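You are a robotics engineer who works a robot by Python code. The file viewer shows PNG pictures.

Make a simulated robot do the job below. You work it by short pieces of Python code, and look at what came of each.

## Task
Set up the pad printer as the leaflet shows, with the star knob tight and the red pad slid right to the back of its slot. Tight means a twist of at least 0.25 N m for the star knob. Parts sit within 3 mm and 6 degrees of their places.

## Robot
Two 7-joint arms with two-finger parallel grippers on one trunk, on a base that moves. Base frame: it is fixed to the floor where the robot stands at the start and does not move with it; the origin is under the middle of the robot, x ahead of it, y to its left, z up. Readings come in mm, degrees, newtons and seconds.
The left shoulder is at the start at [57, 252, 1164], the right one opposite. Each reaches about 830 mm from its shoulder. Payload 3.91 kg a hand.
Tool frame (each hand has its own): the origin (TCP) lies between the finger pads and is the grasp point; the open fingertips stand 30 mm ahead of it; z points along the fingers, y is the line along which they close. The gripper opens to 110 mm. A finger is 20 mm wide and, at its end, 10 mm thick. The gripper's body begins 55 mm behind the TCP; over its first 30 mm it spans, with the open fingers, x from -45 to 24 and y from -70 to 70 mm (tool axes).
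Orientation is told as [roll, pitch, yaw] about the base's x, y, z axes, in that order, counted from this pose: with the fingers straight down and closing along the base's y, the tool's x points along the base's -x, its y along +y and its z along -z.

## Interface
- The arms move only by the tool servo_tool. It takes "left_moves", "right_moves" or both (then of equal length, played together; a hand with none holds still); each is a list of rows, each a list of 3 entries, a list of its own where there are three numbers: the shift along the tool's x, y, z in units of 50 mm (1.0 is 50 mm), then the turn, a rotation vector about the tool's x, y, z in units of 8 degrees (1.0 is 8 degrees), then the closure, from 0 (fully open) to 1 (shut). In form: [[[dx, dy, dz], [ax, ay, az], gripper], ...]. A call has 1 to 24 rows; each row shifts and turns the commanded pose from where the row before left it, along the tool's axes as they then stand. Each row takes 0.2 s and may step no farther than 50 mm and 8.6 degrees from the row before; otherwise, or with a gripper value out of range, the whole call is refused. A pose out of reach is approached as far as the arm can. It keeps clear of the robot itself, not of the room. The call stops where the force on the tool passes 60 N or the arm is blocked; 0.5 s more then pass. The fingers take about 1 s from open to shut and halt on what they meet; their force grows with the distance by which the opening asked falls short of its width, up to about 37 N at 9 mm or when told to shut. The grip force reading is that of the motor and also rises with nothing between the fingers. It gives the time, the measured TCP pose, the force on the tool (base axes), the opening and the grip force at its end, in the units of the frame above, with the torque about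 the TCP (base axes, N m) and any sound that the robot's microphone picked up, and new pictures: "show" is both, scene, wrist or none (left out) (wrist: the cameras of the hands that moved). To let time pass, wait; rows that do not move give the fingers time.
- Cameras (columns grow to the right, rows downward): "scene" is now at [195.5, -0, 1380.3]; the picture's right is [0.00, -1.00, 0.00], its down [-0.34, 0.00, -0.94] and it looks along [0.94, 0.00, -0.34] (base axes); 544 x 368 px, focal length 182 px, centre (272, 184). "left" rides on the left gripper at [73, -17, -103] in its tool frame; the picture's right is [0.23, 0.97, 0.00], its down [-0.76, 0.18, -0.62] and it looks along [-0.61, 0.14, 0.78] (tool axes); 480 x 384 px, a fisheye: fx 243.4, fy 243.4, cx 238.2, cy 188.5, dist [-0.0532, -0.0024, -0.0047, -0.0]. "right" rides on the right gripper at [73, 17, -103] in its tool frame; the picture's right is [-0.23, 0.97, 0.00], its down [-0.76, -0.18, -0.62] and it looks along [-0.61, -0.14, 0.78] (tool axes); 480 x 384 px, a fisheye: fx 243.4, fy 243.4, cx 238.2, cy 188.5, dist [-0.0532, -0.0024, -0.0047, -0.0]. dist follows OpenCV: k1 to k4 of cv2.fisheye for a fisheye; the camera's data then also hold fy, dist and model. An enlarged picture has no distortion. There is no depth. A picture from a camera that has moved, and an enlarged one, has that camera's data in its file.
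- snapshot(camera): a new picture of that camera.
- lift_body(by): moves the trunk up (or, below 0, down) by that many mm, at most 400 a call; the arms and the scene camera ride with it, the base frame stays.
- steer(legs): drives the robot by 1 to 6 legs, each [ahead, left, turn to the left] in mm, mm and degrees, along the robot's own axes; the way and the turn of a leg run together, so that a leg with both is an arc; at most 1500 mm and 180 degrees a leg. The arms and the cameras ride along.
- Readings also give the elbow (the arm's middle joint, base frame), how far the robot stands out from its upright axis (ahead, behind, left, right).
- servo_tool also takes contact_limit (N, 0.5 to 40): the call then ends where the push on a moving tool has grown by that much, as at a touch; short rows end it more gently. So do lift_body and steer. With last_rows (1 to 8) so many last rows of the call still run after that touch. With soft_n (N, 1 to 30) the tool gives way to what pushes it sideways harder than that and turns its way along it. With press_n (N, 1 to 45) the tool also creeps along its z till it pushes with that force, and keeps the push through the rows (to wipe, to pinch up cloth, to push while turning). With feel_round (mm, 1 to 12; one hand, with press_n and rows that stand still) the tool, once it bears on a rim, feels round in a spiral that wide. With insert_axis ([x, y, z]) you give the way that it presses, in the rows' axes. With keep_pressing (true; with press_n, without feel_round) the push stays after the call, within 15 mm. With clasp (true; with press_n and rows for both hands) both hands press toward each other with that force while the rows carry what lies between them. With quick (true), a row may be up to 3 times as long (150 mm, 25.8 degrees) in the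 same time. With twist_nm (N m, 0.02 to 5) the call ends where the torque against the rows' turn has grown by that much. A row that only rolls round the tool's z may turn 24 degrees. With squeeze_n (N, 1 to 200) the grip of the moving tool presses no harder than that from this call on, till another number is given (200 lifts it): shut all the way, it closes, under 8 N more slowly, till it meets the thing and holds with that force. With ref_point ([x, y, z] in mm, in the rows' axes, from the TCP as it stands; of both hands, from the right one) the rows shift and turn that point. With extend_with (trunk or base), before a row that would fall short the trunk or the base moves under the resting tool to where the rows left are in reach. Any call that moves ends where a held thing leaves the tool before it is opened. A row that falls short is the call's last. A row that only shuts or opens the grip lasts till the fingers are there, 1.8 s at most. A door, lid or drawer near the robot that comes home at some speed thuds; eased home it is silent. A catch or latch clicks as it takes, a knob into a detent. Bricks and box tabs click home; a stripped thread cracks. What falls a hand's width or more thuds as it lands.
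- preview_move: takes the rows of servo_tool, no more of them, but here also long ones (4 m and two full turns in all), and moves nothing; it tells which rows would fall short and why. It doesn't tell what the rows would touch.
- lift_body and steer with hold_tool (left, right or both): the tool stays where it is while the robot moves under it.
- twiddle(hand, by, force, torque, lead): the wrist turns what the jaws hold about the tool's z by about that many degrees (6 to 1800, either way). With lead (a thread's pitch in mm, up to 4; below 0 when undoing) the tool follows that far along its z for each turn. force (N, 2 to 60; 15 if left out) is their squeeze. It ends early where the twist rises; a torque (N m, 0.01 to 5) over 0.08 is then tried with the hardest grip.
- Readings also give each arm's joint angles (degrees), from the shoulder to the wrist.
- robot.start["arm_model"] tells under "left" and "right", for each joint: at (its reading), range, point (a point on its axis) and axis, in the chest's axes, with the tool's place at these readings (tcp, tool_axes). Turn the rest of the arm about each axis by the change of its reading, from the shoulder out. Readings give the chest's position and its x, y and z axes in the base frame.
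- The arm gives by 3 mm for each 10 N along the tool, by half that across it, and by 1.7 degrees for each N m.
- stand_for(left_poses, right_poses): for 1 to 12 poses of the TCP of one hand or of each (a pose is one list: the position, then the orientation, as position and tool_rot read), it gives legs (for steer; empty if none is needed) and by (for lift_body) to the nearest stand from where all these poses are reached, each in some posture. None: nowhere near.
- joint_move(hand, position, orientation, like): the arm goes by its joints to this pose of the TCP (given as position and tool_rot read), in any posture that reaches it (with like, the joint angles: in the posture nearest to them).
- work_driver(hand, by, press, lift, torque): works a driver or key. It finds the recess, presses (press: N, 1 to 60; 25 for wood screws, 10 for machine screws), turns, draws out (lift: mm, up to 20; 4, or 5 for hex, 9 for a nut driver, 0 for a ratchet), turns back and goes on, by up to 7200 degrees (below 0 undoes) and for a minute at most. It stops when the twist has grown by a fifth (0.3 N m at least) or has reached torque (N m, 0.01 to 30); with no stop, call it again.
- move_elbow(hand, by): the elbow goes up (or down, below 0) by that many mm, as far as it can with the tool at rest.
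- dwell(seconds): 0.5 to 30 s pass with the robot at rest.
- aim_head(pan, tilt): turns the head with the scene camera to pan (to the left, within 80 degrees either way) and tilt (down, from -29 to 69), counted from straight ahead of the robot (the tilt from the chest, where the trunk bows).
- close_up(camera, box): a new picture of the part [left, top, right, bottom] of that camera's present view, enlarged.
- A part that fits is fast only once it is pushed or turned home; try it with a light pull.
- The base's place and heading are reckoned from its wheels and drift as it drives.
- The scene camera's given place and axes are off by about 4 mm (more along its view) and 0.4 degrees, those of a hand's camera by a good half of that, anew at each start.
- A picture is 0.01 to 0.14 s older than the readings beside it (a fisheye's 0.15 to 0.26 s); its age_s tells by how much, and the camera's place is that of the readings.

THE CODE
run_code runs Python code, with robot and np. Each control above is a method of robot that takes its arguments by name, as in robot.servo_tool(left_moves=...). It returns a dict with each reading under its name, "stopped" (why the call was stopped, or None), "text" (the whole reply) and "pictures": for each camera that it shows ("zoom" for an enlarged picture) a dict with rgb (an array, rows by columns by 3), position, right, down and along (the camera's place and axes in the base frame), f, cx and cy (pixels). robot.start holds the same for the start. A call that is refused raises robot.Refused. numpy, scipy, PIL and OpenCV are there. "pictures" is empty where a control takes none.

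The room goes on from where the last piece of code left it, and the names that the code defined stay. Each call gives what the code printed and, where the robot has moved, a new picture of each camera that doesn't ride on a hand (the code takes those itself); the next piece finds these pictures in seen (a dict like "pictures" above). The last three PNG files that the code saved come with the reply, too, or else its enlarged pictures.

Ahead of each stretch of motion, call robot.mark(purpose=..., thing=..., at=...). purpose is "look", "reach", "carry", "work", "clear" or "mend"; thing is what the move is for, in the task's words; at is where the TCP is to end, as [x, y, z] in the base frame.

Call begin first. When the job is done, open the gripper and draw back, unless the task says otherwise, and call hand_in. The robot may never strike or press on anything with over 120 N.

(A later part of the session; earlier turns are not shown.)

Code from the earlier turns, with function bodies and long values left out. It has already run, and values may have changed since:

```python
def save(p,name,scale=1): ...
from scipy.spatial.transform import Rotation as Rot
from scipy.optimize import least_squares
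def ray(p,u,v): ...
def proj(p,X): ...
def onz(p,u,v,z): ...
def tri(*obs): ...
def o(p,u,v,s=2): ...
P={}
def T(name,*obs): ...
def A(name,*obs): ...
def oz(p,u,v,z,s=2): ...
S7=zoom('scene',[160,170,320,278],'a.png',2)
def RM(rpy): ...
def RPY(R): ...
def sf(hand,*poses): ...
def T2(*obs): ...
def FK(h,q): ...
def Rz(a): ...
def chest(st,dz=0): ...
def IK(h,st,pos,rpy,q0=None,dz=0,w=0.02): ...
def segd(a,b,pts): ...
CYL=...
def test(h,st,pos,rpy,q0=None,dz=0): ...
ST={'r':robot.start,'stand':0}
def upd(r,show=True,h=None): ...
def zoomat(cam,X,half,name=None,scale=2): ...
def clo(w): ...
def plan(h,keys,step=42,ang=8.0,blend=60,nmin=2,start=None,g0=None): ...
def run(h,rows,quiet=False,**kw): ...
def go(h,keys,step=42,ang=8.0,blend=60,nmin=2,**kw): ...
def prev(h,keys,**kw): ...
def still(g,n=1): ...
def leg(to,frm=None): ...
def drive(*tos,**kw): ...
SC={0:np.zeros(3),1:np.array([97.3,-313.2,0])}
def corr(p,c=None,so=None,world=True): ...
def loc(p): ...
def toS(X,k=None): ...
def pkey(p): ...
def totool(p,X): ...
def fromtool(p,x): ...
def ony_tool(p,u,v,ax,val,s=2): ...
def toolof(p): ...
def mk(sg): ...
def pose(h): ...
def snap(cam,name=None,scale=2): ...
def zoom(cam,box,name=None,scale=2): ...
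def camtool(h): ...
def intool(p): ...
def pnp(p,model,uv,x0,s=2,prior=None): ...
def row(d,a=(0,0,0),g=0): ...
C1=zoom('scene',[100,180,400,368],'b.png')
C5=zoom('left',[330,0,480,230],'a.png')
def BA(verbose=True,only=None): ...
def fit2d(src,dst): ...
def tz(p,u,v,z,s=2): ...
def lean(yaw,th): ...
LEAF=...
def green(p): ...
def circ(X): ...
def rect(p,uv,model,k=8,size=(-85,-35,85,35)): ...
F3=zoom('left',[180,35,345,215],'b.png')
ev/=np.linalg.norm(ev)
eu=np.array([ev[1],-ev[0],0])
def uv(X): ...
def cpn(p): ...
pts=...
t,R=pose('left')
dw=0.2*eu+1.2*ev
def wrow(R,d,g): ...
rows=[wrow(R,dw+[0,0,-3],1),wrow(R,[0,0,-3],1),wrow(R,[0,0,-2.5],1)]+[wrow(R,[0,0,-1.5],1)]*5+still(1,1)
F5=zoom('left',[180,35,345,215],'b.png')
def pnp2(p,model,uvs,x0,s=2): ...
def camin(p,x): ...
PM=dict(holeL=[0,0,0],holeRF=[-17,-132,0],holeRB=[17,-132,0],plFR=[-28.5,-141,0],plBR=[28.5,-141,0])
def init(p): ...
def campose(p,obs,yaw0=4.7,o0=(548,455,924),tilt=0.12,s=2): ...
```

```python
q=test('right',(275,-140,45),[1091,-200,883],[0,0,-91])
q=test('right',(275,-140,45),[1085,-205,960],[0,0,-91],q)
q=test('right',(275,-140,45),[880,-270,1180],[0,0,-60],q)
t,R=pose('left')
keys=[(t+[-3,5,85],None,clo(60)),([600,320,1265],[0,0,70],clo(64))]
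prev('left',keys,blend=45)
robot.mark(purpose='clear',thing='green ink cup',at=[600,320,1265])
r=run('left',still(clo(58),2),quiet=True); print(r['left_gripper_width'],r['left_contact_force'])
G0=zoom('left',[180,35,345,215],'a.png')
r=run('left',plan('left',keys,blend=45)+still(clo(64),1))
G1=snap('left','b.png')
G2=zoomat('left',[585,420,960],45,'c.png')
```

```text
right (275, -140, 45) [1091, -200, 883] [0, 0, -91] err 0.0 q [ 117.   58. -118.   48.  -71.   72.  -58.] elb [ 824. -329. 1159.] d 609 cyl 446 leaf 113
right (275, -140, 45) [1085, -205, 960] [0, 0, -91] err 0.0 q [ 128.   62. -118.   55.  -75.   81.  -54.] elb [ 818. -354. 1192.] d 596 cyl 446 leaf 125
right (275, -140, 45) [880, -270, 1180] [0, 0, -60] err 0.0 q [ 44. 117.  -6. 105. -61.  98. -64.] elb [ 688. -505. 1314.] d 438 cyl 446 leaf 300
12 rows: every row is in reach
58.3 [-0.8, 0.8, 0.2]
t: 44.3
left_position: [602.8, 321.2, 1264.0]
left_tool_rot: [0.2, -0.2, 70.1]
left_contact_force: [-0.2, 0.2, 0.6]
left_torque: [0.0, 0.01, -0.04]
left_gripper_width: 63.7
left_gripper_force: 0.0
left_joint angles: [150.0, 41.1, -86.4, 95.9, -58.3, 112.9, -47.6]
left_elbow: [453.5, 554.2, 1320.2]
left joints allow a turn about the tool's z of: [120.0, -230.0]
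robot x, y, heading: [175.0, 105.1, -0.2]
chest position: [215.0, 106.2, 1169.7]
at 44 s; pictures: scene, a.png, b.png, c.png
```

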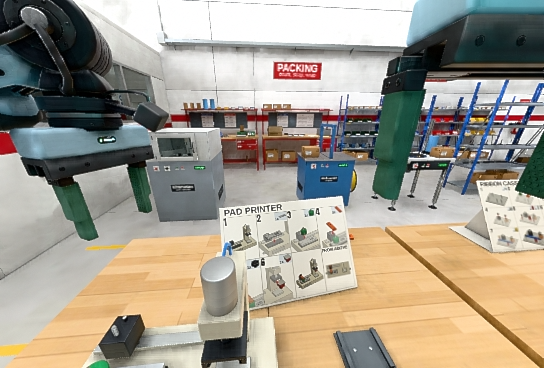

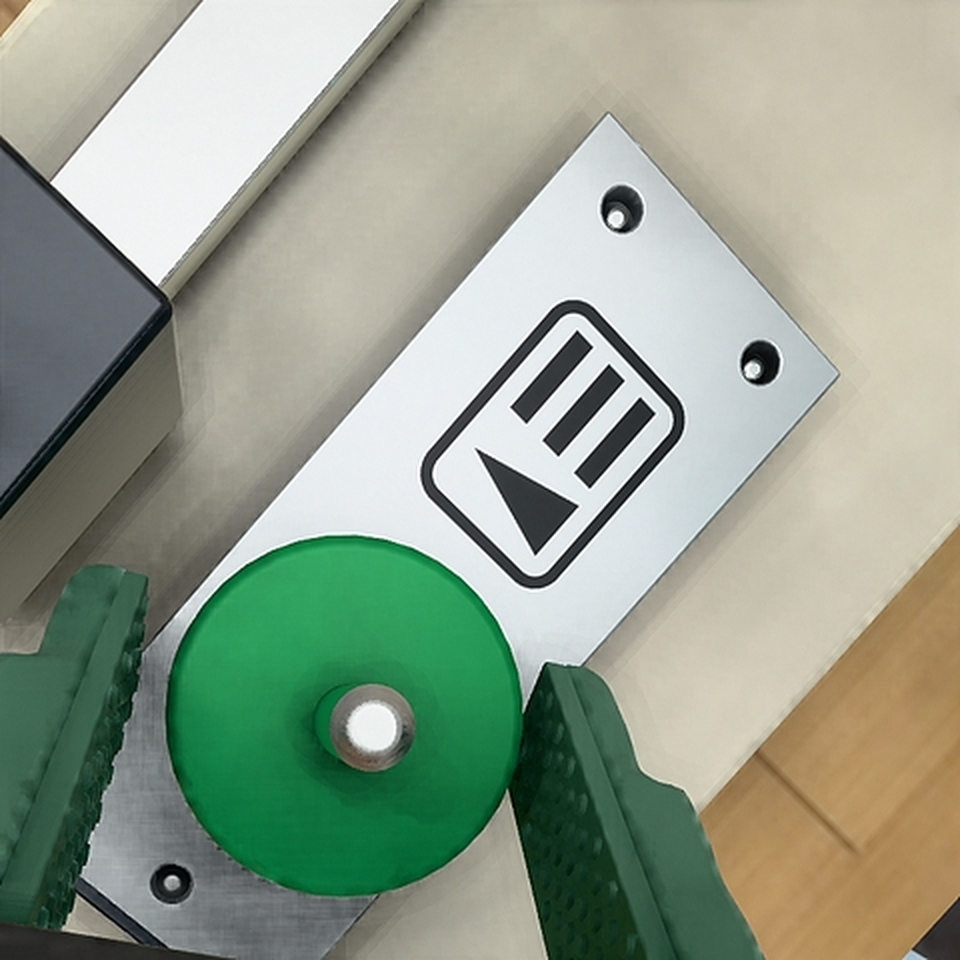

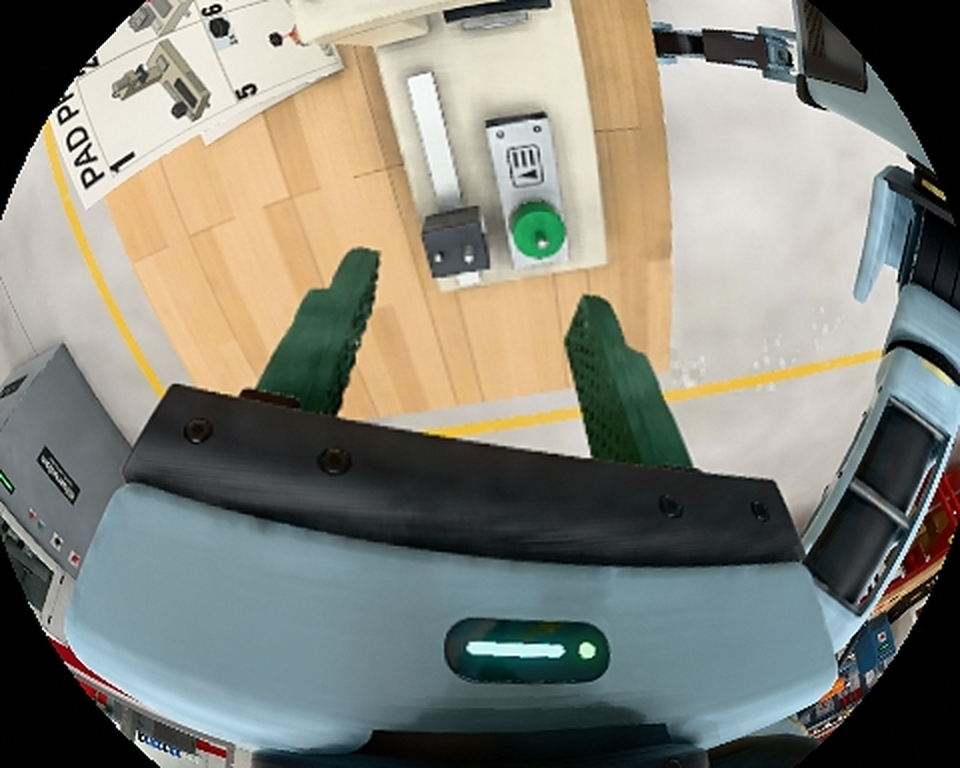

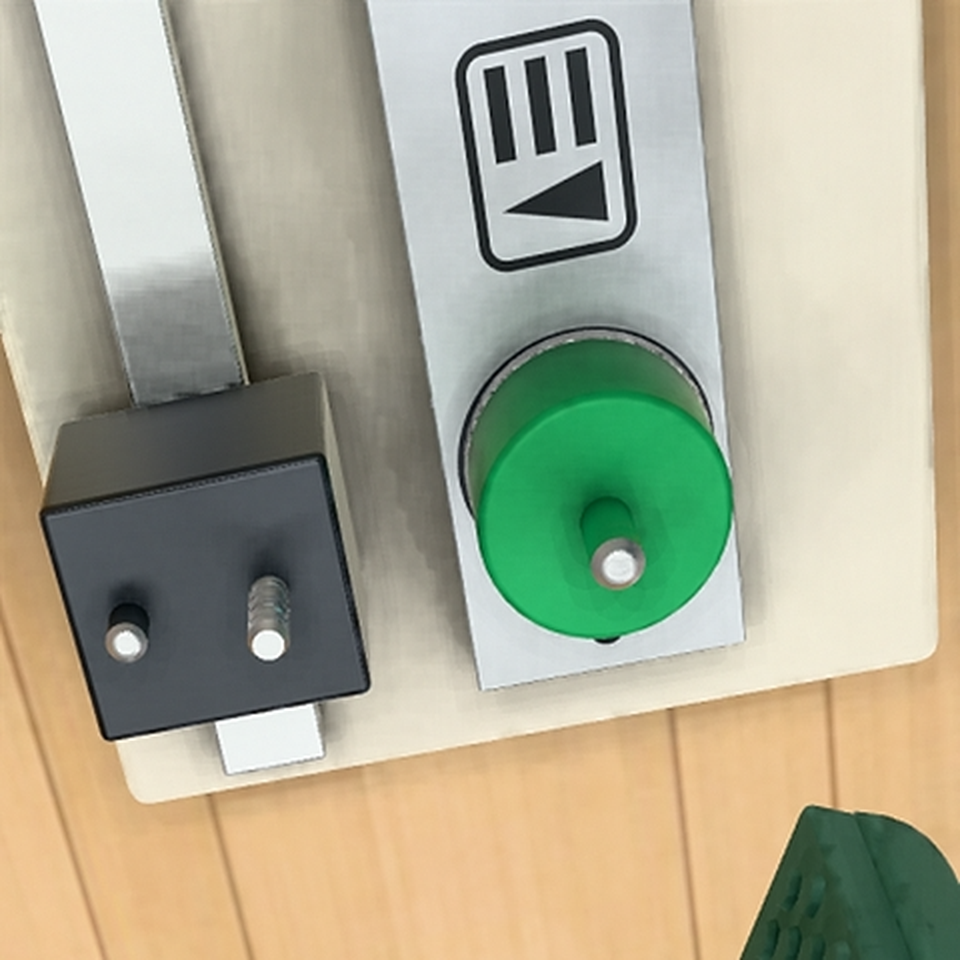

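```python
H0=snap('right'); H1=zoom('right',[100,0,330,200],'a.png')
H2=zoom('left',[330,0,480,110],'b.png')
print('edge',onz(loc(G1),658/2,20/2,853),onz(loc(G1),672/2,350/2,853))
print('hose',tri((corr(C1),611/2,162/2),(corr(S7),268/2,210/2)))
```

```text
edge [393.81 200.31 853.  ] [363.98 641.6  853.  ]
hose (array([ 646.06,  193.35, 1170.75]), [1.9, 1.9])
at 44 s; pictures: a.png, b.png
```

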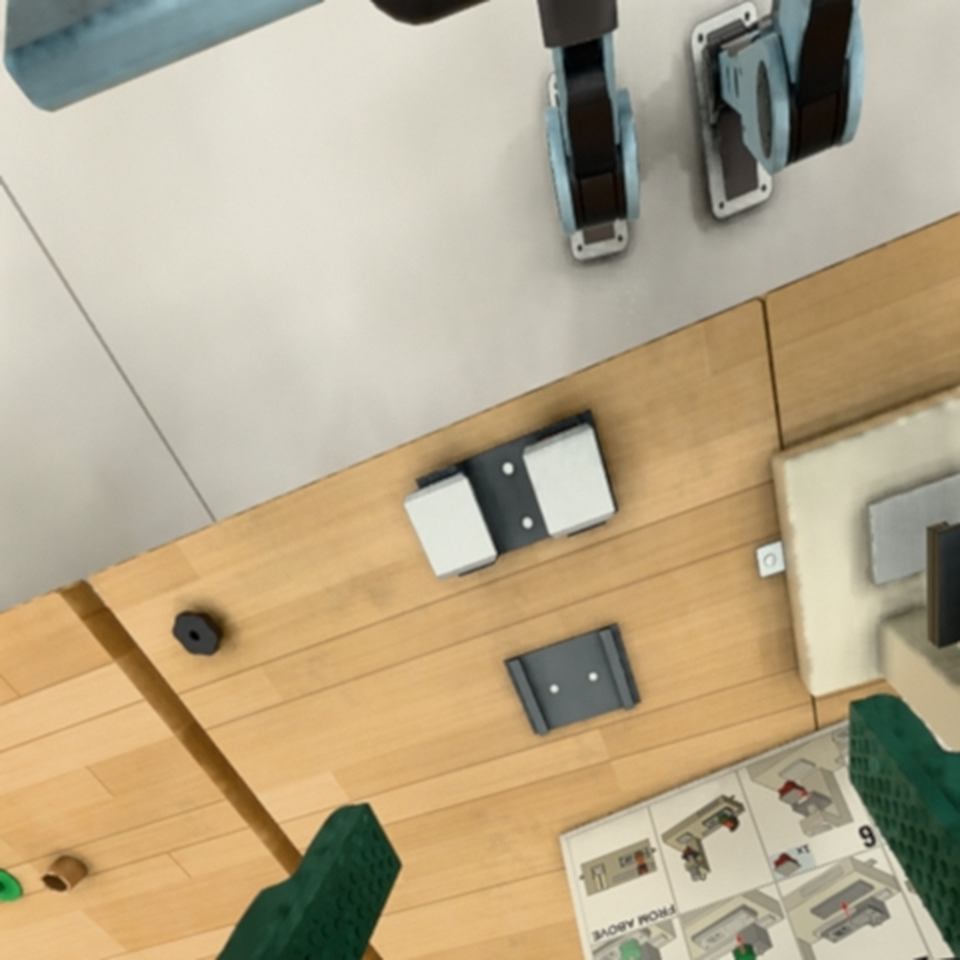

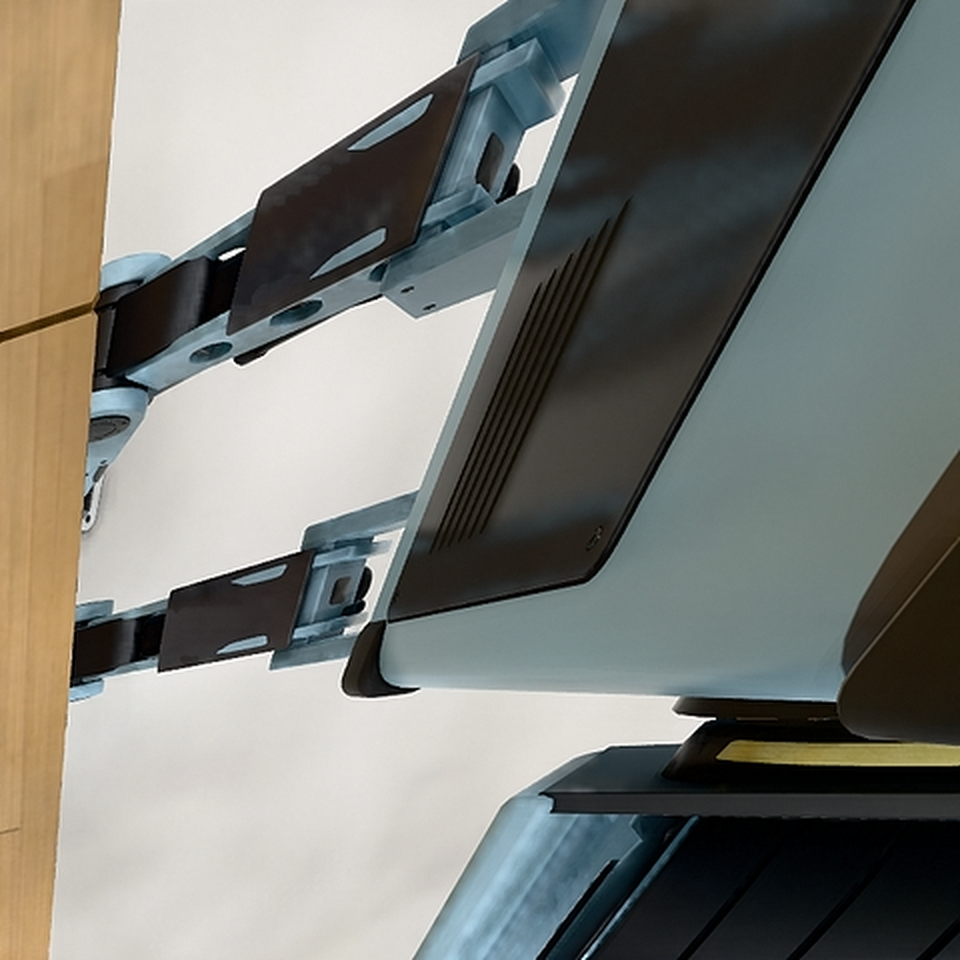

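```python
ed=[onz(loc(H1),u/2,v/2,853) for u,v in ((85,580),(420,443),(760,297),(958,213))]; print(np.array(ed))
padc=[onz(loc(H1),u/2,v/2,912) for u,v in ((405,497),(462,474),(526,445),(585,422))]; print(np.array(padc))
print('knob',onz(loc(H1),195/2,635/2,872),'scr',onz(loc(H1),508/2,468/2,855),toS(P['scr1'],3))
print('corner',tri((loc(H2),343/2,688/2),(dict(loc(C5),position=loc(C5)['position']+[116.5,-76.3,0]),503/2,782/2))[0]-[175,105.1,0])
def arc(frm,lg,n=30):
    out=[]
    for s in np.linspace(0,1,n):
        th=np.radians(lg[2])*s; V=np.eye(2) if abs(th)<1e-6 else np.array([[np.sin(th),-(1-np.cos(th))],[1-np.cos(th),np.sin(th)]])/th
        d=Rz(frm[2])[:2,:2]@V@(np.array(lg[:2])*s); out.append((frm[0]+d[0],frm[1]+d[1],frm[2]+lg[2]*s))
    return out
to=(268,-146,45); frm=ST['r']['robot x, y, heading']; lg=leg(to); print(lg)
n_=np.array([ed[0][1]-ed[2][1],ed[2][0]-ed[0][0],0]); n_/=np.linalg.norm(n_); n_*=np.sign(n_[0])
for st in arc(frm,lg)[::4]+[to]:
    w=lambda x,y:np.array([st[0],st[1],0])+Rz(st[2])@[x,y,0]
    rel=[Rz(-st[2])@(p-[st[0],st[1],0]) for p in padc]
    print(np.round(st),'edge gap %.0f'%((ed[0]-w(22,-172))@n_),'pad gap %.0f'%min(np.hypot(max(r_[0]-48,0),max(-172-r_[1],0)) for r_ in rel),'L hand',w(428,216).round())
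```

```text
[[ 461.95 -513.38  853.  ]
 [ 436.67 -183.54  853.  ]
 [ 412.62   83.37  853.  ]
 [ 401.33  214.06  853.  ]]
[[ 464.44 -192.6   912.  ]
 [ 460.54 -146.15  912.  ]
 [ 454.56  -95.52  912.  ]
 [ 451.33  -51.46  912.  ]]
knob [ 522.9 -435.1  872. ] scr [ 467.94 -121.32  855.  ] [ 468.82 -118.92  855.31]
corner [  7.73 165.96 833.2 ]
[-9.960268943910256, -274.66008132760265, 45.2]
[175. 105.  -0.] edge gap 228 pad gap 229 L hand [604. 320.   0.]
[176.  67.   6.] edge gap 212 pad gap 213 L hand [578. 327.   0.]
[180.  30.  12.] edge gap 192 pad gap 194 L hand [553. 332.   0.]
[189.  -7.  19.] edge gap 168 pad gap 172 L hand [526. 333.   0.]
[202. -43.  25.] edge gap 141 pad gap 147 L hand [500. 332.   0.]
[218. -77.  31.] edge gap 111 pad gap 117 L hand [474. 328.   0.]
[ 238. -109.   37.] edge gap 79 pad gap 88 L hand [448. 322.   0.]
[ 262. -139.   43.] edge gap 44 pad gap 63 L hand [424. 312.   0.]
[ 268 -146   45] edge gap 35 pad gap 58 L hand [418. 309.   0.]
at 44 s; pictures: none, as the robot has not moved
```

```python
robot.mark(purpose='reach',thing='orange bar',at=[1084,-210,883])
r=drive((268,-146,45))
SC[4]=np.array([*r['robot x, y, heading'][:2],0.])
I0=snap('right','a.png'); I1=snap('left','b.png')
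```

```text
t: 47.4
left_position: [421.9, 310.0, 1264.0]
left_tool_rot: [0.2, 0.1, 114.2]
left_contact_force: [0.3, 1.4, -0.5]
left_torque: [0.0, -0.03, 0.01]
left_gripper_width: 63.7
left_gripper_force: 0.0
left_joint angles: [150.0, 41.1, -86.4, 95.9, -58.3, 112.9, -47.5]
left_elbow: [152.6, 373.7, 1319.3]
right_position: [608.3, -21.4, 1349.3]
right_tool_rot: [0.1, -0.1, 44.0]
right_contact_force: [0.9, 0.2, 0.3]
right_torque: [0.0, 0.02, 0.01]
right_gripper_width: 110.1
right_gripper_force: 0.1
right_joint angles: [163.3, 32.9, -83.1, 94.8, -41.9, 115.5, -103.8]
right_elbow: [727.9, -262.2, 1386.6]
trunk travel left (down, up): [-423.0, 91.0]
robot x, y, heading: [264.3, -139.5, 43.8]
stands out: [489.0, 281.0, 518.0, 476.0]
chest position: [292.3, -113.6, 1170.0]
chest axes: [[0.6564, 0.6321, -0.4118], [-0.6939, 0.7201, -0.0007], [0.2961, 0.2862, 0.9113]]
head pan, tilt: [0.0, 20.1]
at 47 s; pictures: scene, a.png, b.png
```

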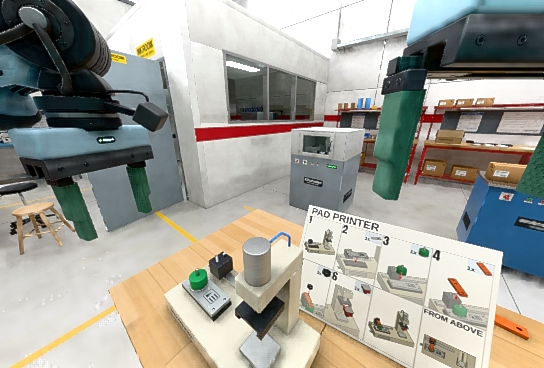

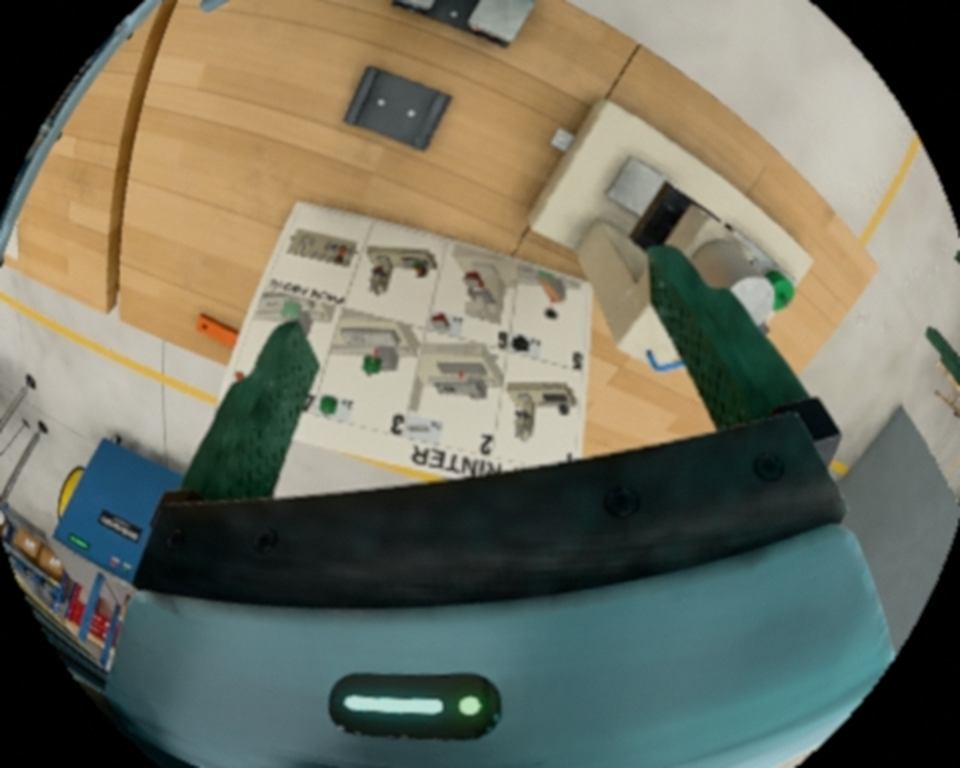

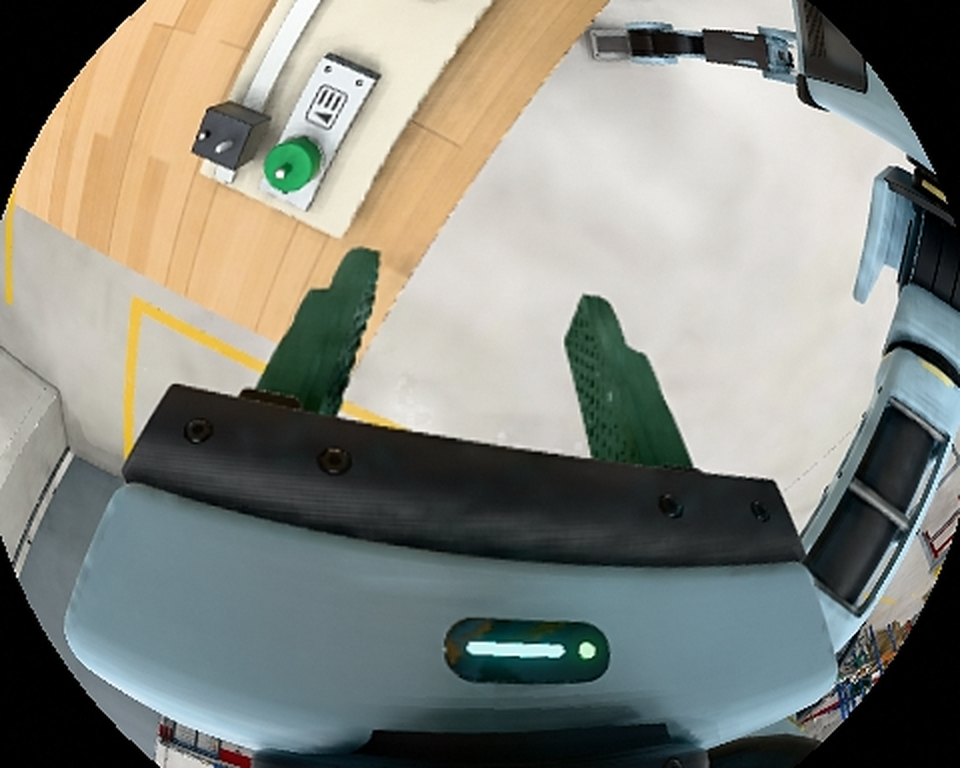

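```python
I2=zoom('scene',[470,240,544,345],'a.png'); I3=zoom('right',[85,140,135,190],'b.png')
sc=snap('scene')
print('leaf TR',onz(loc(sc),503,251,1116.5),'bar hole',onz(loc(sc),522,334,862.5),onz(loc(I0),204/2,326/2,862.5))
keys=[([850,-215,1275],[0,0,-25],clo(90)),([1050,-225,1090],[0,0,-82],clo(60)),([1082,-210,950],[0,0,-91],clo(52))]
rows=plan('right',keys,blend=90); print(len(rows))
prev('right',keys,blend=90)
```

```text
leaf TR [ 965.4  -139.68 1116.5 ] bar hole [1066.31 -253.06  862.5 ] [1081.62 -248.99  862.5 ]
21
21 rows: right hand would fall short: row 4, 5, 6, 7 (row 4: joint 1, 6 at its end (1 is at the shoulder); short by 25.0 mm and 5.0 degrees; another posture of the arm reaches the last pose; with extend_with the robot looks for a place from which the rows are in reach)
at 47 s; pictures: scene, a.png, b.png
```

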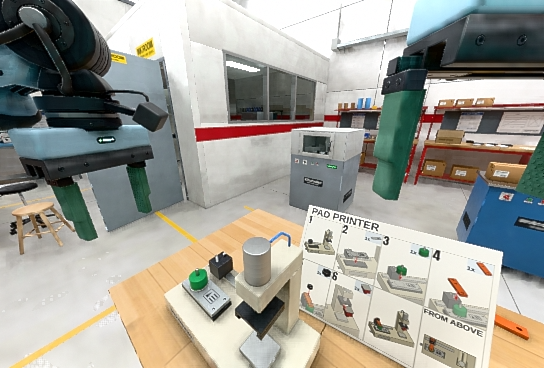

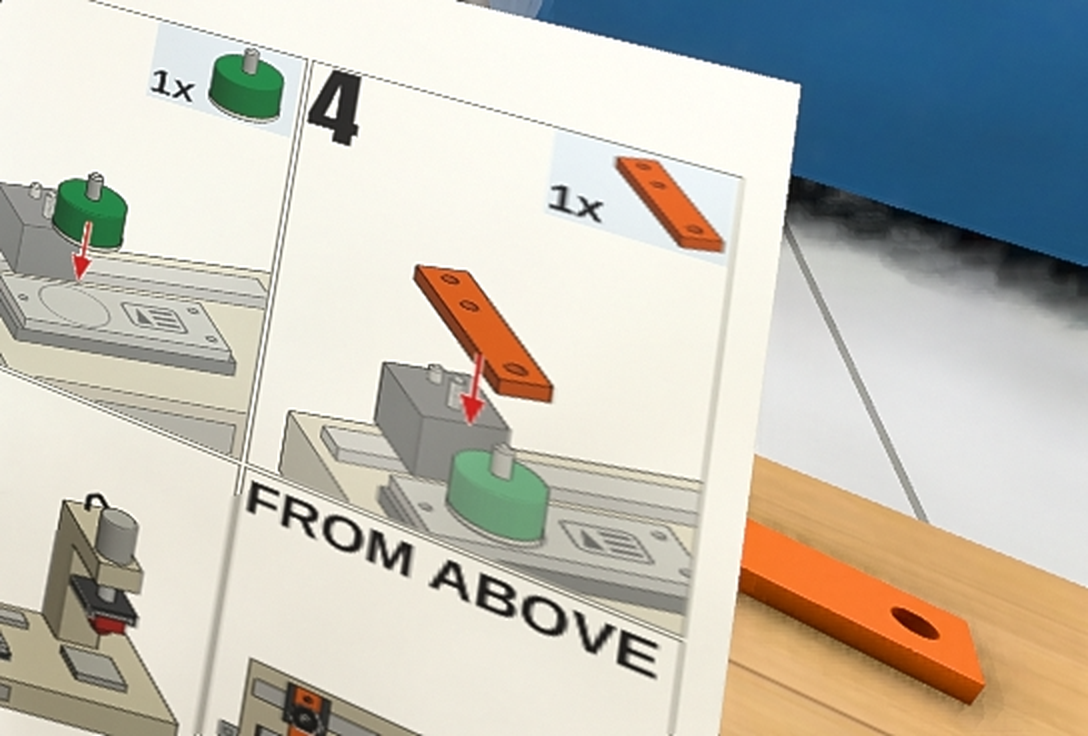

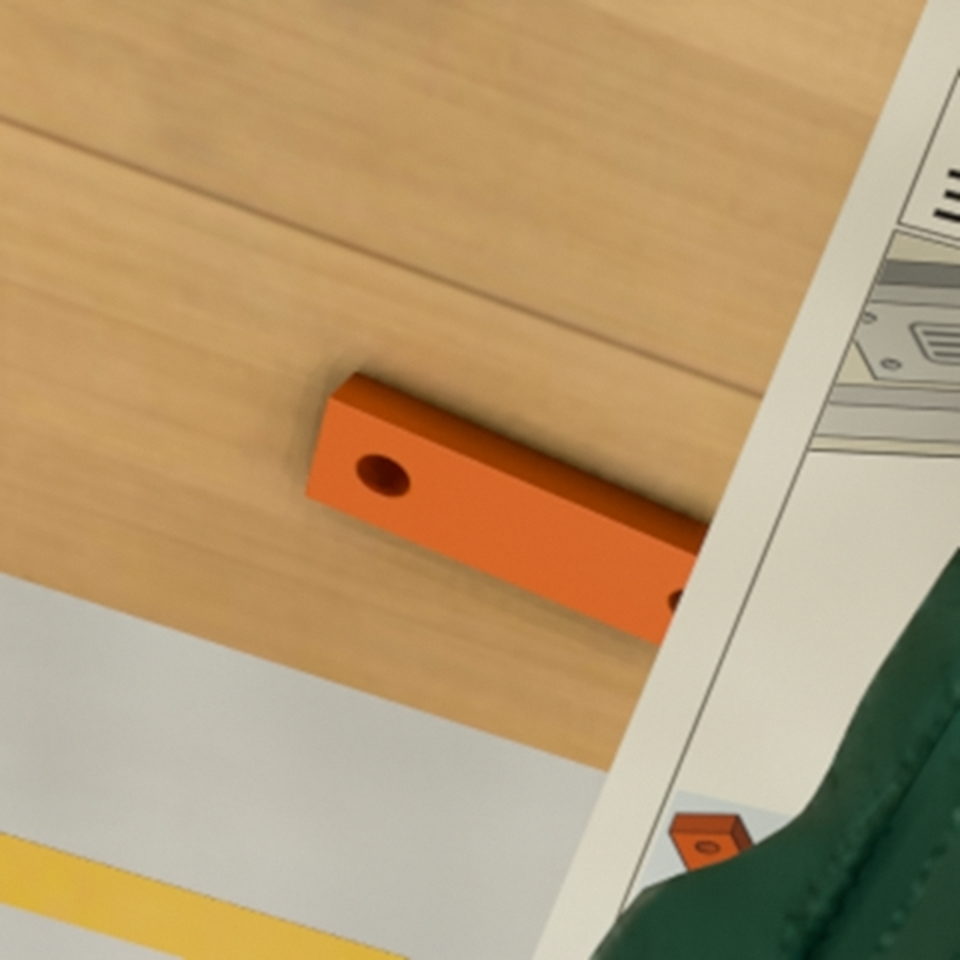

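```python
print(onz(loc(I2),915/2,623/2,862.5),onz(loc(I3),383/2,475/2,862.5),onz(loc(I2),801/2,84/2,1116.5))
keys=[([790,-225,1205],[0,0,-8],clo(90)),([980,-285,1095],[0,0,-55],clo(70)),([1078,-222,1020],[0,0,-87],clo(56)),([1082,-206,945],[0,0,-91],clo(52))]
prev('right',keys,blend=90)
rows=plan('right',keys,blend=90)
t,R=pose('right'); q=np.array(ST['r']['right_joint angles']); st=ST['r']['robot x, y, heading']
HAND=np.array([[x,y,z] for x in (-45,24) for y in (-70,70) for z in (-55,-110)]+[[110,17+y,-118] for y in (-22,22)]+[[73,17+y,-85] for y in (-22,22)]+[[0,y,30] for y in (-50,50)])
for rw in rows:
    t=t+R@np.array(rw[0])*50; R=R@Rot.from_rotvec(np.radians(np.array(rw[1])*8)).as_matrix()
    q,e,pts=IK('right',st,t,RPY(R),q); L_=LEAF+[-4,-5,0]
    print(t.round(),'err %.1f'%e,'arm %.0f'%min(segd(pts[1],pts[3],L_),segd(pts[3],pts[5],L_),segd(pts[5],t,L_)),'hand %.0f'%min(np.linalg.norm(L_-(t+R@h),axis=1).min() for h in HAND),pts[3].round())
```

```text
[1080.72 -250.87  862.5 ] [1082.52 -248.21  862.5 ] [ 960.85 -139.27 1116.5 ]
21 rows: right hand would fall short: row 6, 7, 8 (row 6: joint 1, 6 at its end (1 is at the shoulder); short by 21.0 mm and 3.0 degrees; another posture of the arm reaches the last pose; with extend_with the robot looks for a place from which the rows are in reach)
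[ 618.  -30. 1342.] err 0.0 arm 378 hand 346 [ 732. -275. 1383.]
[ 640.  -55. 1325.] err 0.0 arm 359 hand 328 [ 744. -306. 1367.]
[ 664.  -83. 1305.] err 0.0 arm 334 hand 308 [ 754. -338. 1347.]
[ 689. -110. 1286.] err 0.0 arm 310 hand 290 [ 757. -372. 1327.]
[ 713. -138. 1266.] err 0.0 arm 285 hand 270 [ 755. -405. 1309.]
[ 737. -165. 1247.] err 3.6 arm 261 hand 241 [ 751. -435. 1285.]
[ 763. -191. 1228.] err 11.1 arm 236 hand 210 [ 749. -459. 1256.]
[ 791. -213. 1208.] err 16.1 arm 209 hand 177 [ 744. -475. 1232.]
[ 819. -230. 1189.] err 16.8 arm 185 hand 143 [ 741. -485. 1215.]
[ 849. -243. 1171.] err 12.8 arm 163 hand 111 [ 739. -490. 1205.]
[ 881. -254. 1153.] err 3.5 arm 144 hand 87 [ 739. -490. 1202.]
[ 913. -264. 1134.] err 0.0 arm 133 hand 83 [ 741. -488. 1200.]
[ 943. -270. 1116.] err 0.0 arm 129 hand 85 [ 745. -483. 1203.]
[ 971. -271. 1098.] err 0.0 arm 130 hand 83 [ 751. -473. 1209.]
[1000. -267. 1079.] err 0.0 arm 131 hand 73 [ 761. -456. 1218.]
[1026. -255. 1060.] err 0.0 arm 131 hand 64 [ 773. -431. 1225.]
[1048. -241. 1041.] err 0.0 arm 131 hand 70 [ 785. -403. 1228.]
[1064. -229. 1023.] err 0.0 arm 134 hand 77 [ 794. -379. 1225.]
[1080. -215.  986.] err 0.0 arm 135 hand 72 [ 804. -350. 1210.]
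[1081. -208.  956.] err 0.0 arm 120 hand 77 [ 807. -341. 1198.]
[1082. -206.  945.] err 0.0 arm 115 hand 80 [ 809. -337. 1193.]
at 47 s; pictures: scene
```

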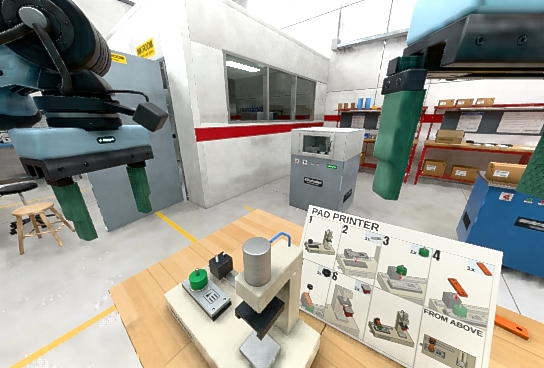

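```python
def check(h,keys,obst,**kw):
    rows=plan(h,keys,**kw)
    t,R=pose(h); q=np.array(ST['r'][h+'_joint angles']); st=ST['r']['robot x, y, heading']
    HH=HAND*[1,1 if h=='right' else -1,1]
    for rw in rows:
        t=t+R@np.array(rw[0])*50; R=R@Rot.from_rotvec(np.radians(np.array(rw[1])*8)).as_matrix()
        q,e,pts=IK(h,st,t,RPY(R),q)
        print(t.round(),'err %.1f'%e,'arm %.0f'%min(segd(pts[1],pts[3],obst),segd(pts[3],pts[5],obst),segd(pts[5],t,obst)),'hand %.0f'%min(np.linalg.norm(obst-(t+R@x),axis=1).min() for x in HH),q.round())
    print(len(rows),robot.preview_move(**{h+'_moves':rows[:24]})['text'])
keys=[([760,-190,1130],[0,0,-5],clo(90)),([975,-295,1065],[0,0,-52],clo(70)),([1078,-222,1010],[0,0,-87],clo(56)),([1082,-204,945],[0,0,-91],clo(52))]
check('right',keys,LEAF+[-6,-5,0],blend=90)
```

```text
[ 616.  -29. 1338.] err 0.0 arm 376 hand 343 [ 163.   36.  -84.   98.  -42.  114. -102.]
[ 635.  -49. 1312.] err 0.0 arm 353 hand 322 [162.  42. -86. 105. -43. 112. -97.]
[ 655.  -72. 1282.] err 0.0 arm 326 hand 301 [161.  48. -88. 111. -45. 111. -93.]
[ 675.  -95. 1253.] err 0.0 arm 300 hand 279 [160.  55. -90. 116. -48. 110. -89.]
[ 695. -117. 1224.] err 0.0 arm 273 hand 258 [159.  62. -92. 121. -51. 110. -86.]
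[ 716. -140. 1194.] err 0.0 arm 247 hand 229 [158.  68. -95. 124. -55. 109. -84.]
[ 738. -162. 1167.] err 0.0 arm 220 hand 196 [156.  75. -97. 126. -60. 110. -83.]
[ 763. -183. 1144.] err 0.0 arm 191 hand 162 [154.  80. -99. 126. -66. 110. -83.]
[ 793. -203. 1125.] err 0.0 arm 163 hand 126 [ 153.   85. -101.  124.  -71.  111.  -83.]
[ 826. -222. 1110.] err 0.0 arm 138 hand 91 [ 151.   87. -102.  119.  -76.  111.  -83.]
[ 863. -240. 1099.] err 0.0 arm 122 hand 65 [ 150.   89. -104.  113.  -80.  110.  -83.]
[ 900. -258. 1088.] err 0.0 arm 119 hand 68 [ 149.   89. -105.  106.  -84.  109.  -83.]
[ 935. -271. 1076.] err 0.0 arm 125 hand 66 [ 147.   88. -106.   98.  -86.  106.  -82.]
[ 967. -276. 1065.] err 0.0 arm 134 hand 65 [ 145.   85. -108.   90.  -87.  103.  -80.]
[ 995. -273. 1053.] err 0.0 arm 137 hand 58 [ 142.   81. -109.   82.  -87.   99.  -76.]
[1021. -262. 1040.] err 0.0 arm 135 hand 48 [ 139.   76. -110.   75.  -86.   95.  -71.]
[1043. -246. 1028.] err 0.0 arm 133 hand 56 [ 136.   71. -111.   67.  -84.   92.  -66.]
[1060. -233. 1014.] err 0.0 arm 135 hand 81 [ 132.   67. -111.   60.  -82.   90.  -60.]
[1079. -216.  986.] err 0.0 arm 135 hand 73 [ 127.   61. -111.   52.  -79.   86.  -59.]
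[1081. -207.  956.] err 0.0 arm 119 hand 78 [ 123.   59. -111.   50.  -78.   82.  -57.]
[1082. -204.  945.] err 0.0 arm 114 hand 81 [ 121.   59. -111.   49.  -77.   81.  -57.]
21 every row is in reach
at 47 s; pictures: scene
```

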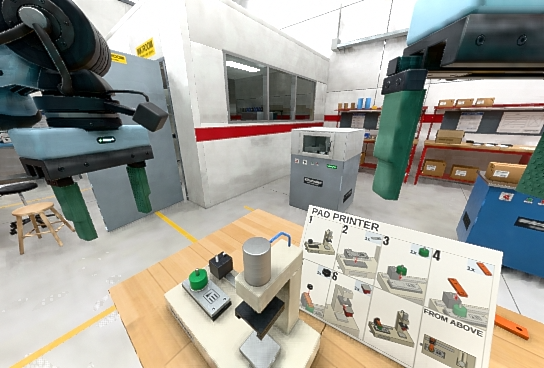

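```python
keys=[([760,-195,1130],[0,0,-5],clo(90)),([975,-308,1068],[0,0,-52],clo(70)),([1080,-228,1008],[0,0,-87],clo(56)),([1082,-204,935],[0,0,-91],clo(52))]
rows=plan('right',keys,blend=90)+still(clo(52),2); print(len(rows),robot.preview_move(right_moves=rows[:24])['text'])
r=run('right',rows)
J0=snap('right','a.png'); J1=zoom('right',[150,40,350,240],'b.png'); print(J1['tool'][0],RPY(J1['tool'][1]))
```

```text
24 every row is in reach
t: 52.3
right_position: [1080.6, -207.9, 932.7]
right_tool_rot: [0.0, 0.2, -91.0]
right_contact_force: [0.6, 0.1, -0.4]
right_mean force: [-0.01, 0.21, -0.4]
right_torque: [-0.03, -0.03, 0.0]
right_gripper_width: 52.4
right_gripper_force: 0.0
right_joint angles: [117.9, 59.9, -106.4, 49.5, -79.7, 81.1, -56.6]
right_elbow: [809.3, -343.9, 1164.2]
right joints allow a turn about the tool's z of: [230.0, -110.0]
robot x, y, heading: [264.6, -139.7, 43.9]
chest position: [291.6, -114.3, 1169.2]
[1081.2  -207.2   933.43] [ -0.07   0.07 -90.89]
at 52 s; pictures: scene, a.png, b.png
```

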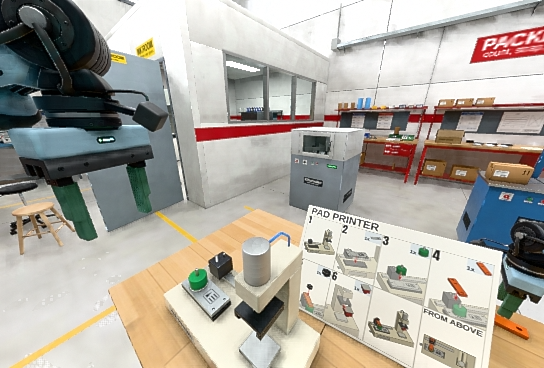

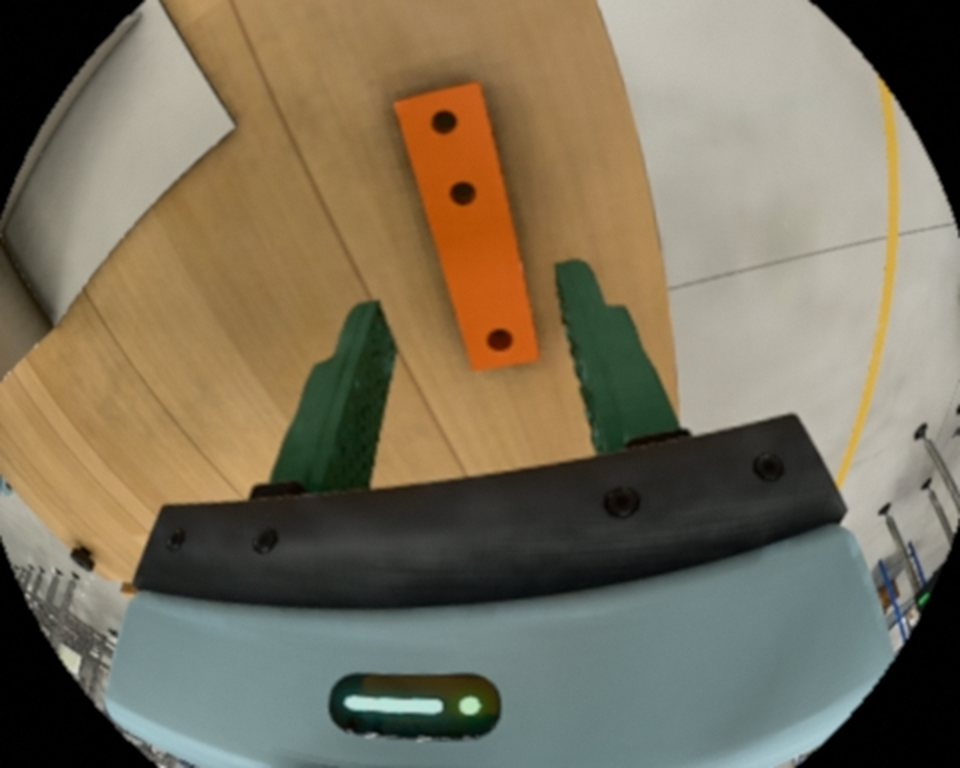

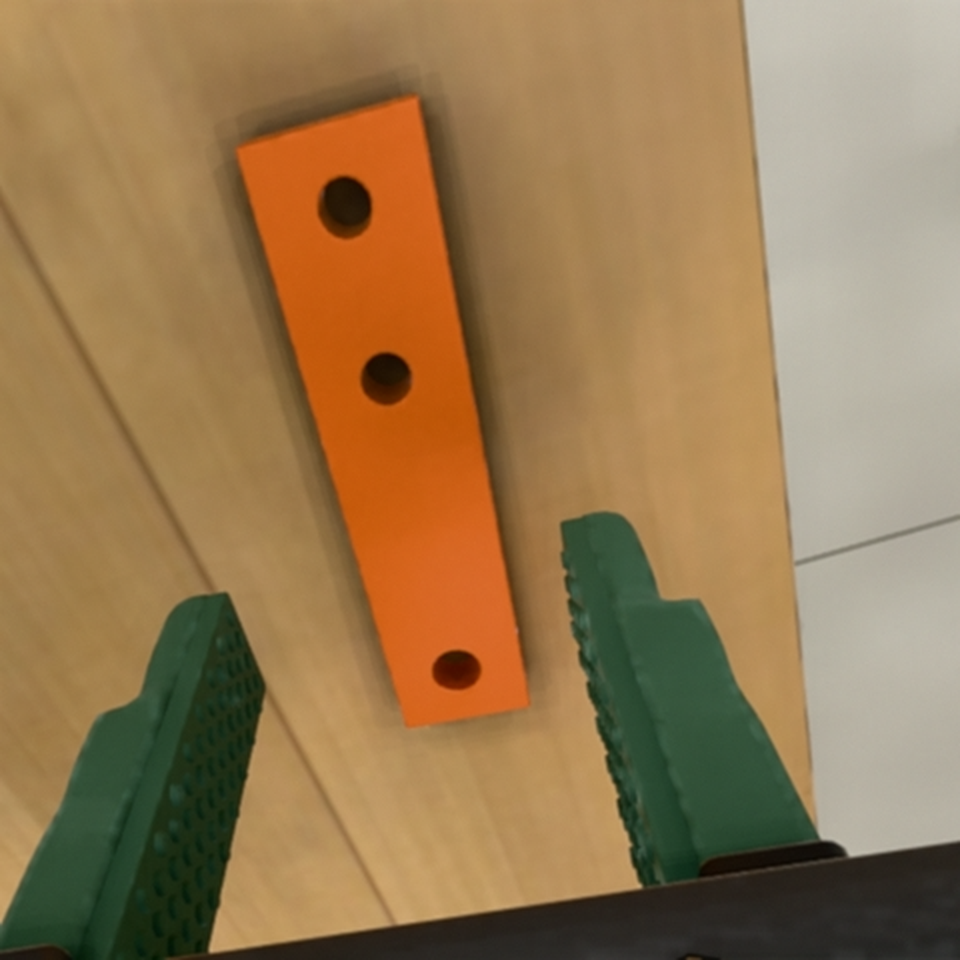

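```python
def ony_tool(p,u,v,ax,val,s=2):
    o_,d_=ray(intool(p),u/s,v/s); return o_+d_*(val-o_[ax])/d_[ax]
for z in (67,70,73):
    hs=np.array([tz(J1,u,v,z) for u,v in ((345,207),(386,378),(456,669))]); cs=np.array([tz(J1,u,v,z) for u,v in ((237,149),(419,98),(529,706),(408,727))])
    print(z,hs[:,:2].ravel(),-np.diff(hs[:,0]),cs[:,:2].ravel())
print('hole dia',np.linalg.norm(tz(J1,318,209,70)-tz(J1,372,205,70)),np.linalg.norm(tz(J1,361,380,70)-tz(J1,412,376,70)),np.linalg.norm(tz(J1,432,671,70)-tz(J1,481,667,70)))
print('tips',ony_tool(J1,227,593,1,-26.2),ony_tool(J1,266,687,1,-26.2),ony_tool(J1,561,523,1,26.2))
print('screws R',[ony_tool(J0,u,v,0,24) for u,v in ((176,539),(265,540),(621,501),(768,466))])
print('screws L',[ony_tool(G1,u,v,0,24) for u,v in ((198,430),(334,460),(671,506),(761,510))])
print(camtool('left')[0],camtool('right')[0])
```

```text
67 [ 52.67   2.68  25.09   2.61 -39.93   2.49] [27.58 65.02] [ 64.11 -11.66  64.02  17.57 -53.88  16.94 -53.55 -11.79]
70 [ 52.3    2.4   24.23   2.32 -41.95   2.2 ] [28.07 66.18] [ 63.95 -12.2   63.86  17.55 -56.16  16.91 -55.81 -12.33]
73 [ 51.94   2.11  23.37   2.04 -43.97   1.91] [28.56 67.35] [ 63.79 -12.74  63.7   17.53 -58.43  16.88 -58.08 -12.88]
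hole dia 8.958645635957007 9.423720919149517 11.223362186569146
tips [ 10.42 -26.2   25.72] [ -8.6  -26.2   26.02] [17.06 26.2  12.16]
screws R [array([ 24.  , -44.82, -66.54]), array([ 24.  , -24.46, -66.63]), array([ 24.  ,  25.2 , -66.65]), array([ 24.  ,  45.66, -66.68])]
screws L [array([ 24.  , -44.93, -65.91]), array([ 24.  , -24.77, -65.82]), array([ 24.  ,  24.82, -65.92]), array([ 24.  ,  45.45, -65.74])]
[  73.09  -17.33 -106.55] [  73.01   18.62 -100.67]
at 52 s; pictures: none, as the robot has not moved
```

```python
t,R=J1['tool']
tgt=t+R@np.array([3.5,1.9,47.6]); print(tgt)
robot.mark(purpose='reach',thing='orange bar',at=[float(x) for x in tgt])
keys=[(tgt+[0,0,22],[0,0,-91],clo(48)),(tgt,None,clo(42))]
r=run('right',plan('right',keys,step=14,blend=12)+still(clo(42),2),contact_limit=6)
J2=zoom('right',[150,40,350,240],'b.png'); print(J2['tool'][0],RPY(J2['tool'][1]))
```

```text
[1083.09 -203.67  885.83]
t: 55.0
right_position: [1083.8, -202.9, 886.5]
right_tool_rot: [0.2, -0.2, -91.0]
right_contact_force: [-0.1, -0.8, 0.1]
right_mean force: [-0.42, -0.29, 0.19]
right_torque: [-0.01, -0.01, 0.01]
right_gripper_width: 42.1
right_gripper_force: 0.0
right_joint angles: [111.7, 57.1, -105.8, 45.4, -78.4, 76.2, -57.9]
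right_elbow: [813.0, -330.8, 1145.3]
right joints allow a turn about the tool's z of: [230.0, -110.0]
robot x, y, heading: [264.5, -139.7, 43.9]
chest position: [291.6, -114.4, 1169.1]
[1083.16 -203.36  886.44] [  0.18  -0.3  -90.95]
at 55 s; pictures: scene, b.png
```

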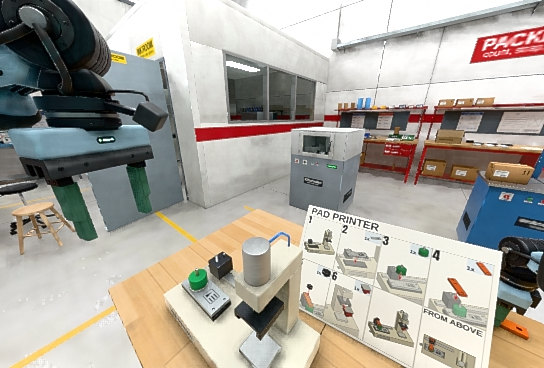

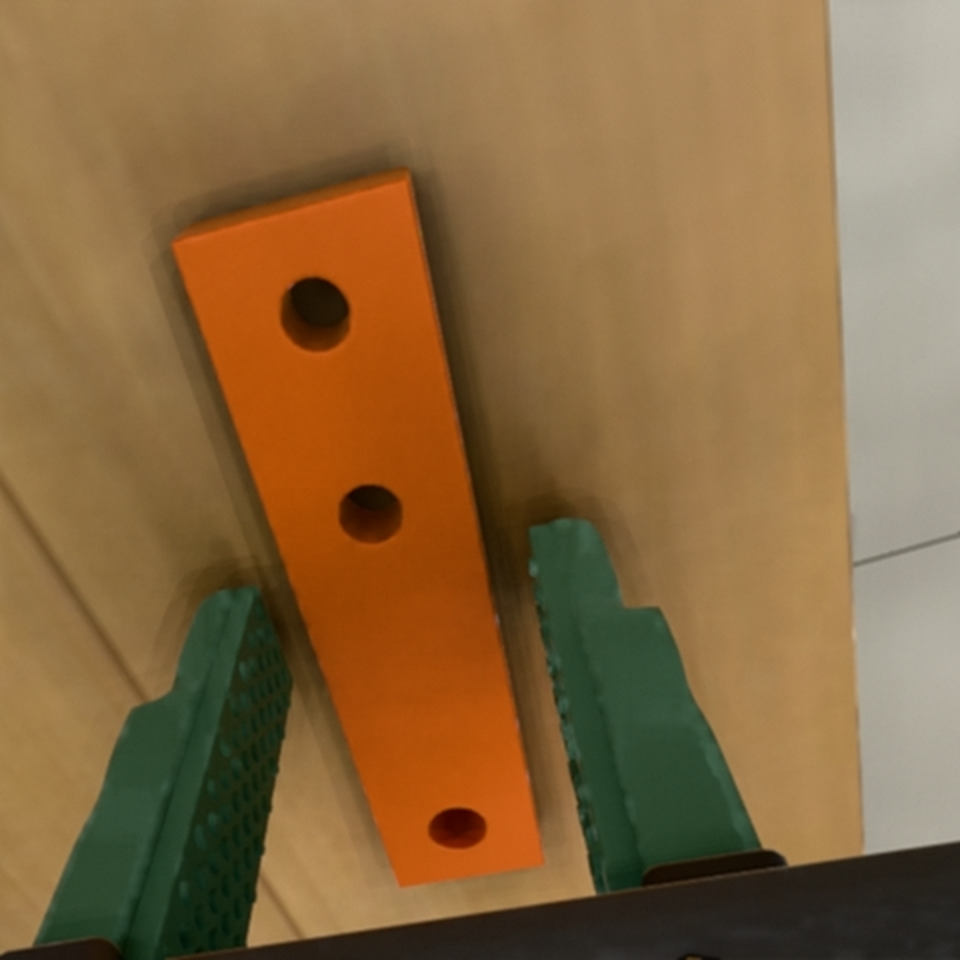

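```python
for z in (21,23):
    hs=np.array([tz(J2,u,v,z) for u,v in ((315,314),(371,514),(457,828))]); print(z,hs[:,:2].ravel(),-np.diff(hs[:,0]))
r=run('right',still(1,2))
J3=zoom('right',[150,40,350,240],'b.png'); print(J3['tool'][0],RPY(J3['tool'][1]))
t,R=J3['tool']
keysB=[(t+[-2,-6,100],None),([985,-310,1065],None),([790,-225,1100],[0,0,-97]),([675,-60,1120],[0,0,-105])]
check('right',keysB,np.vstack([LEAF+[-6,-5,0],CYL]),blend=80)
```

```text
21 [ 47.82   0.2   20.27   0.26 -44.29   0.02] [27.56 64.56]
23 [ 47.41  -0.1   19.4   -0.05 -46.22  -0.28] [28.01 65.62]
t: 55.8
right_position: [1083.8, -202.9, 886.6]
right_tool_rot: [0.2, -0.2, -91.0]
right_contact_force: [-0.4, -0.9, 0.1]
right_mean force: [0.35, -0.18, -0.07]
right_torque: [-0.02, 0.0, 0.0]
right_gripper_width: 29.1
right_gripper_force: 37.2
right_joint angles: [111.7, 57.1, -105.8, 45.5, -78.5, 76.2, -57.9]
right_elbow: [811.9, -334.2, 1142.8]
right joints allow a turn about the tool's z of: [230.0, -110.0]
robot x, y, heading: [264.5, -139.7, 43.9]
chest position: [291.6, -114.4, 1169.1]
[1083.11 -203.26  886.53] [  0.2   -0.31 -90.94]
[1083. -204.  903.] err 0.0 arm 110 hand 99 [ 113.   58. -106.   47.  -79.   78.  -57.]
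[1082. -207.  940.] err 0.0 arm 115 hand 84 [ 118.   60. -106.   50.  -81.   82.  -56.]
[1071. -219.  980.] err 0.0 arm 133 hand 70 [ 124.   64. -106.   56.  -83.   87.  -54.]
[1055. -236. 1004.] err 0.0 arm 133 hand 74 [ 128.   69. -105.   63.  -85.   90.  -52.]
[1034. -259. 1025.] err 0.0 arm 138 hand 72 [ 132.   75. -104.   71.  -87.   94.  -49.]
[1007. -280. 1044.] err 0.0 arm 146 hand 67 [ 135.   81. -102.   79.  -89.   99.  -47.]
[ 977. -290. 1059.] err 0.0 arm 149 hand 72 [ 137.   86. -100.   88.  -89.  103.  -43.]
[ 944. -289. 1071.] err 0.0 arm 142 hand 83 [139.  89. -99.  96. -88. 106. -37.]
[ 908. -276. 1079.] err 0.0 arm 132 hand 81 [140.  91. -97. 104. -86. 108. -29.]
[ 870. -260. 1086.] err 0.0 arm 130 hand 88 [141.  92. -96. 113. -83. 110. -20.]
[ 834. -242. 1092.] err 0.0 arm 137 hand 106 [142.  92. -95. 120. -79. 110. -10.]
[ 801. -220. 1098.] err 0.0 arm 150 hand 106 [143.  89. -95. 125. -75. 110.  -1.]
[ 772. -193. 1103.] err 0.0 arm 166 hand 114 [144.  85. -94. 129. -72. 108.   9.]
[ 746. -162. 1108.] err 0.0 arm 184 hand 129 [144.  79. -94. 131. -69. 105.  19.]
[ 722. -128. 1112.] err 0.0 arm 199 hand 145 [144.  72. -94. 132. -67. 102.  28.]
[ 699.  -94. 1116.] err 0.0 arm 214 hand 160 [144.  64. -94. 131. -65.  99.  36.]
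[ 681.  -69. 1119.] err 0.0 arm 225 hand 162 [144.  58. -94. 130. -64.  97.  41.]
[ 675.  -60. 1120.] err 0.0 arm 229 hand 154 [144.  56. -94. 129. -64.  96.  43.]
18 every row is in reach
at 56 s; pictures: scene, b.png
```

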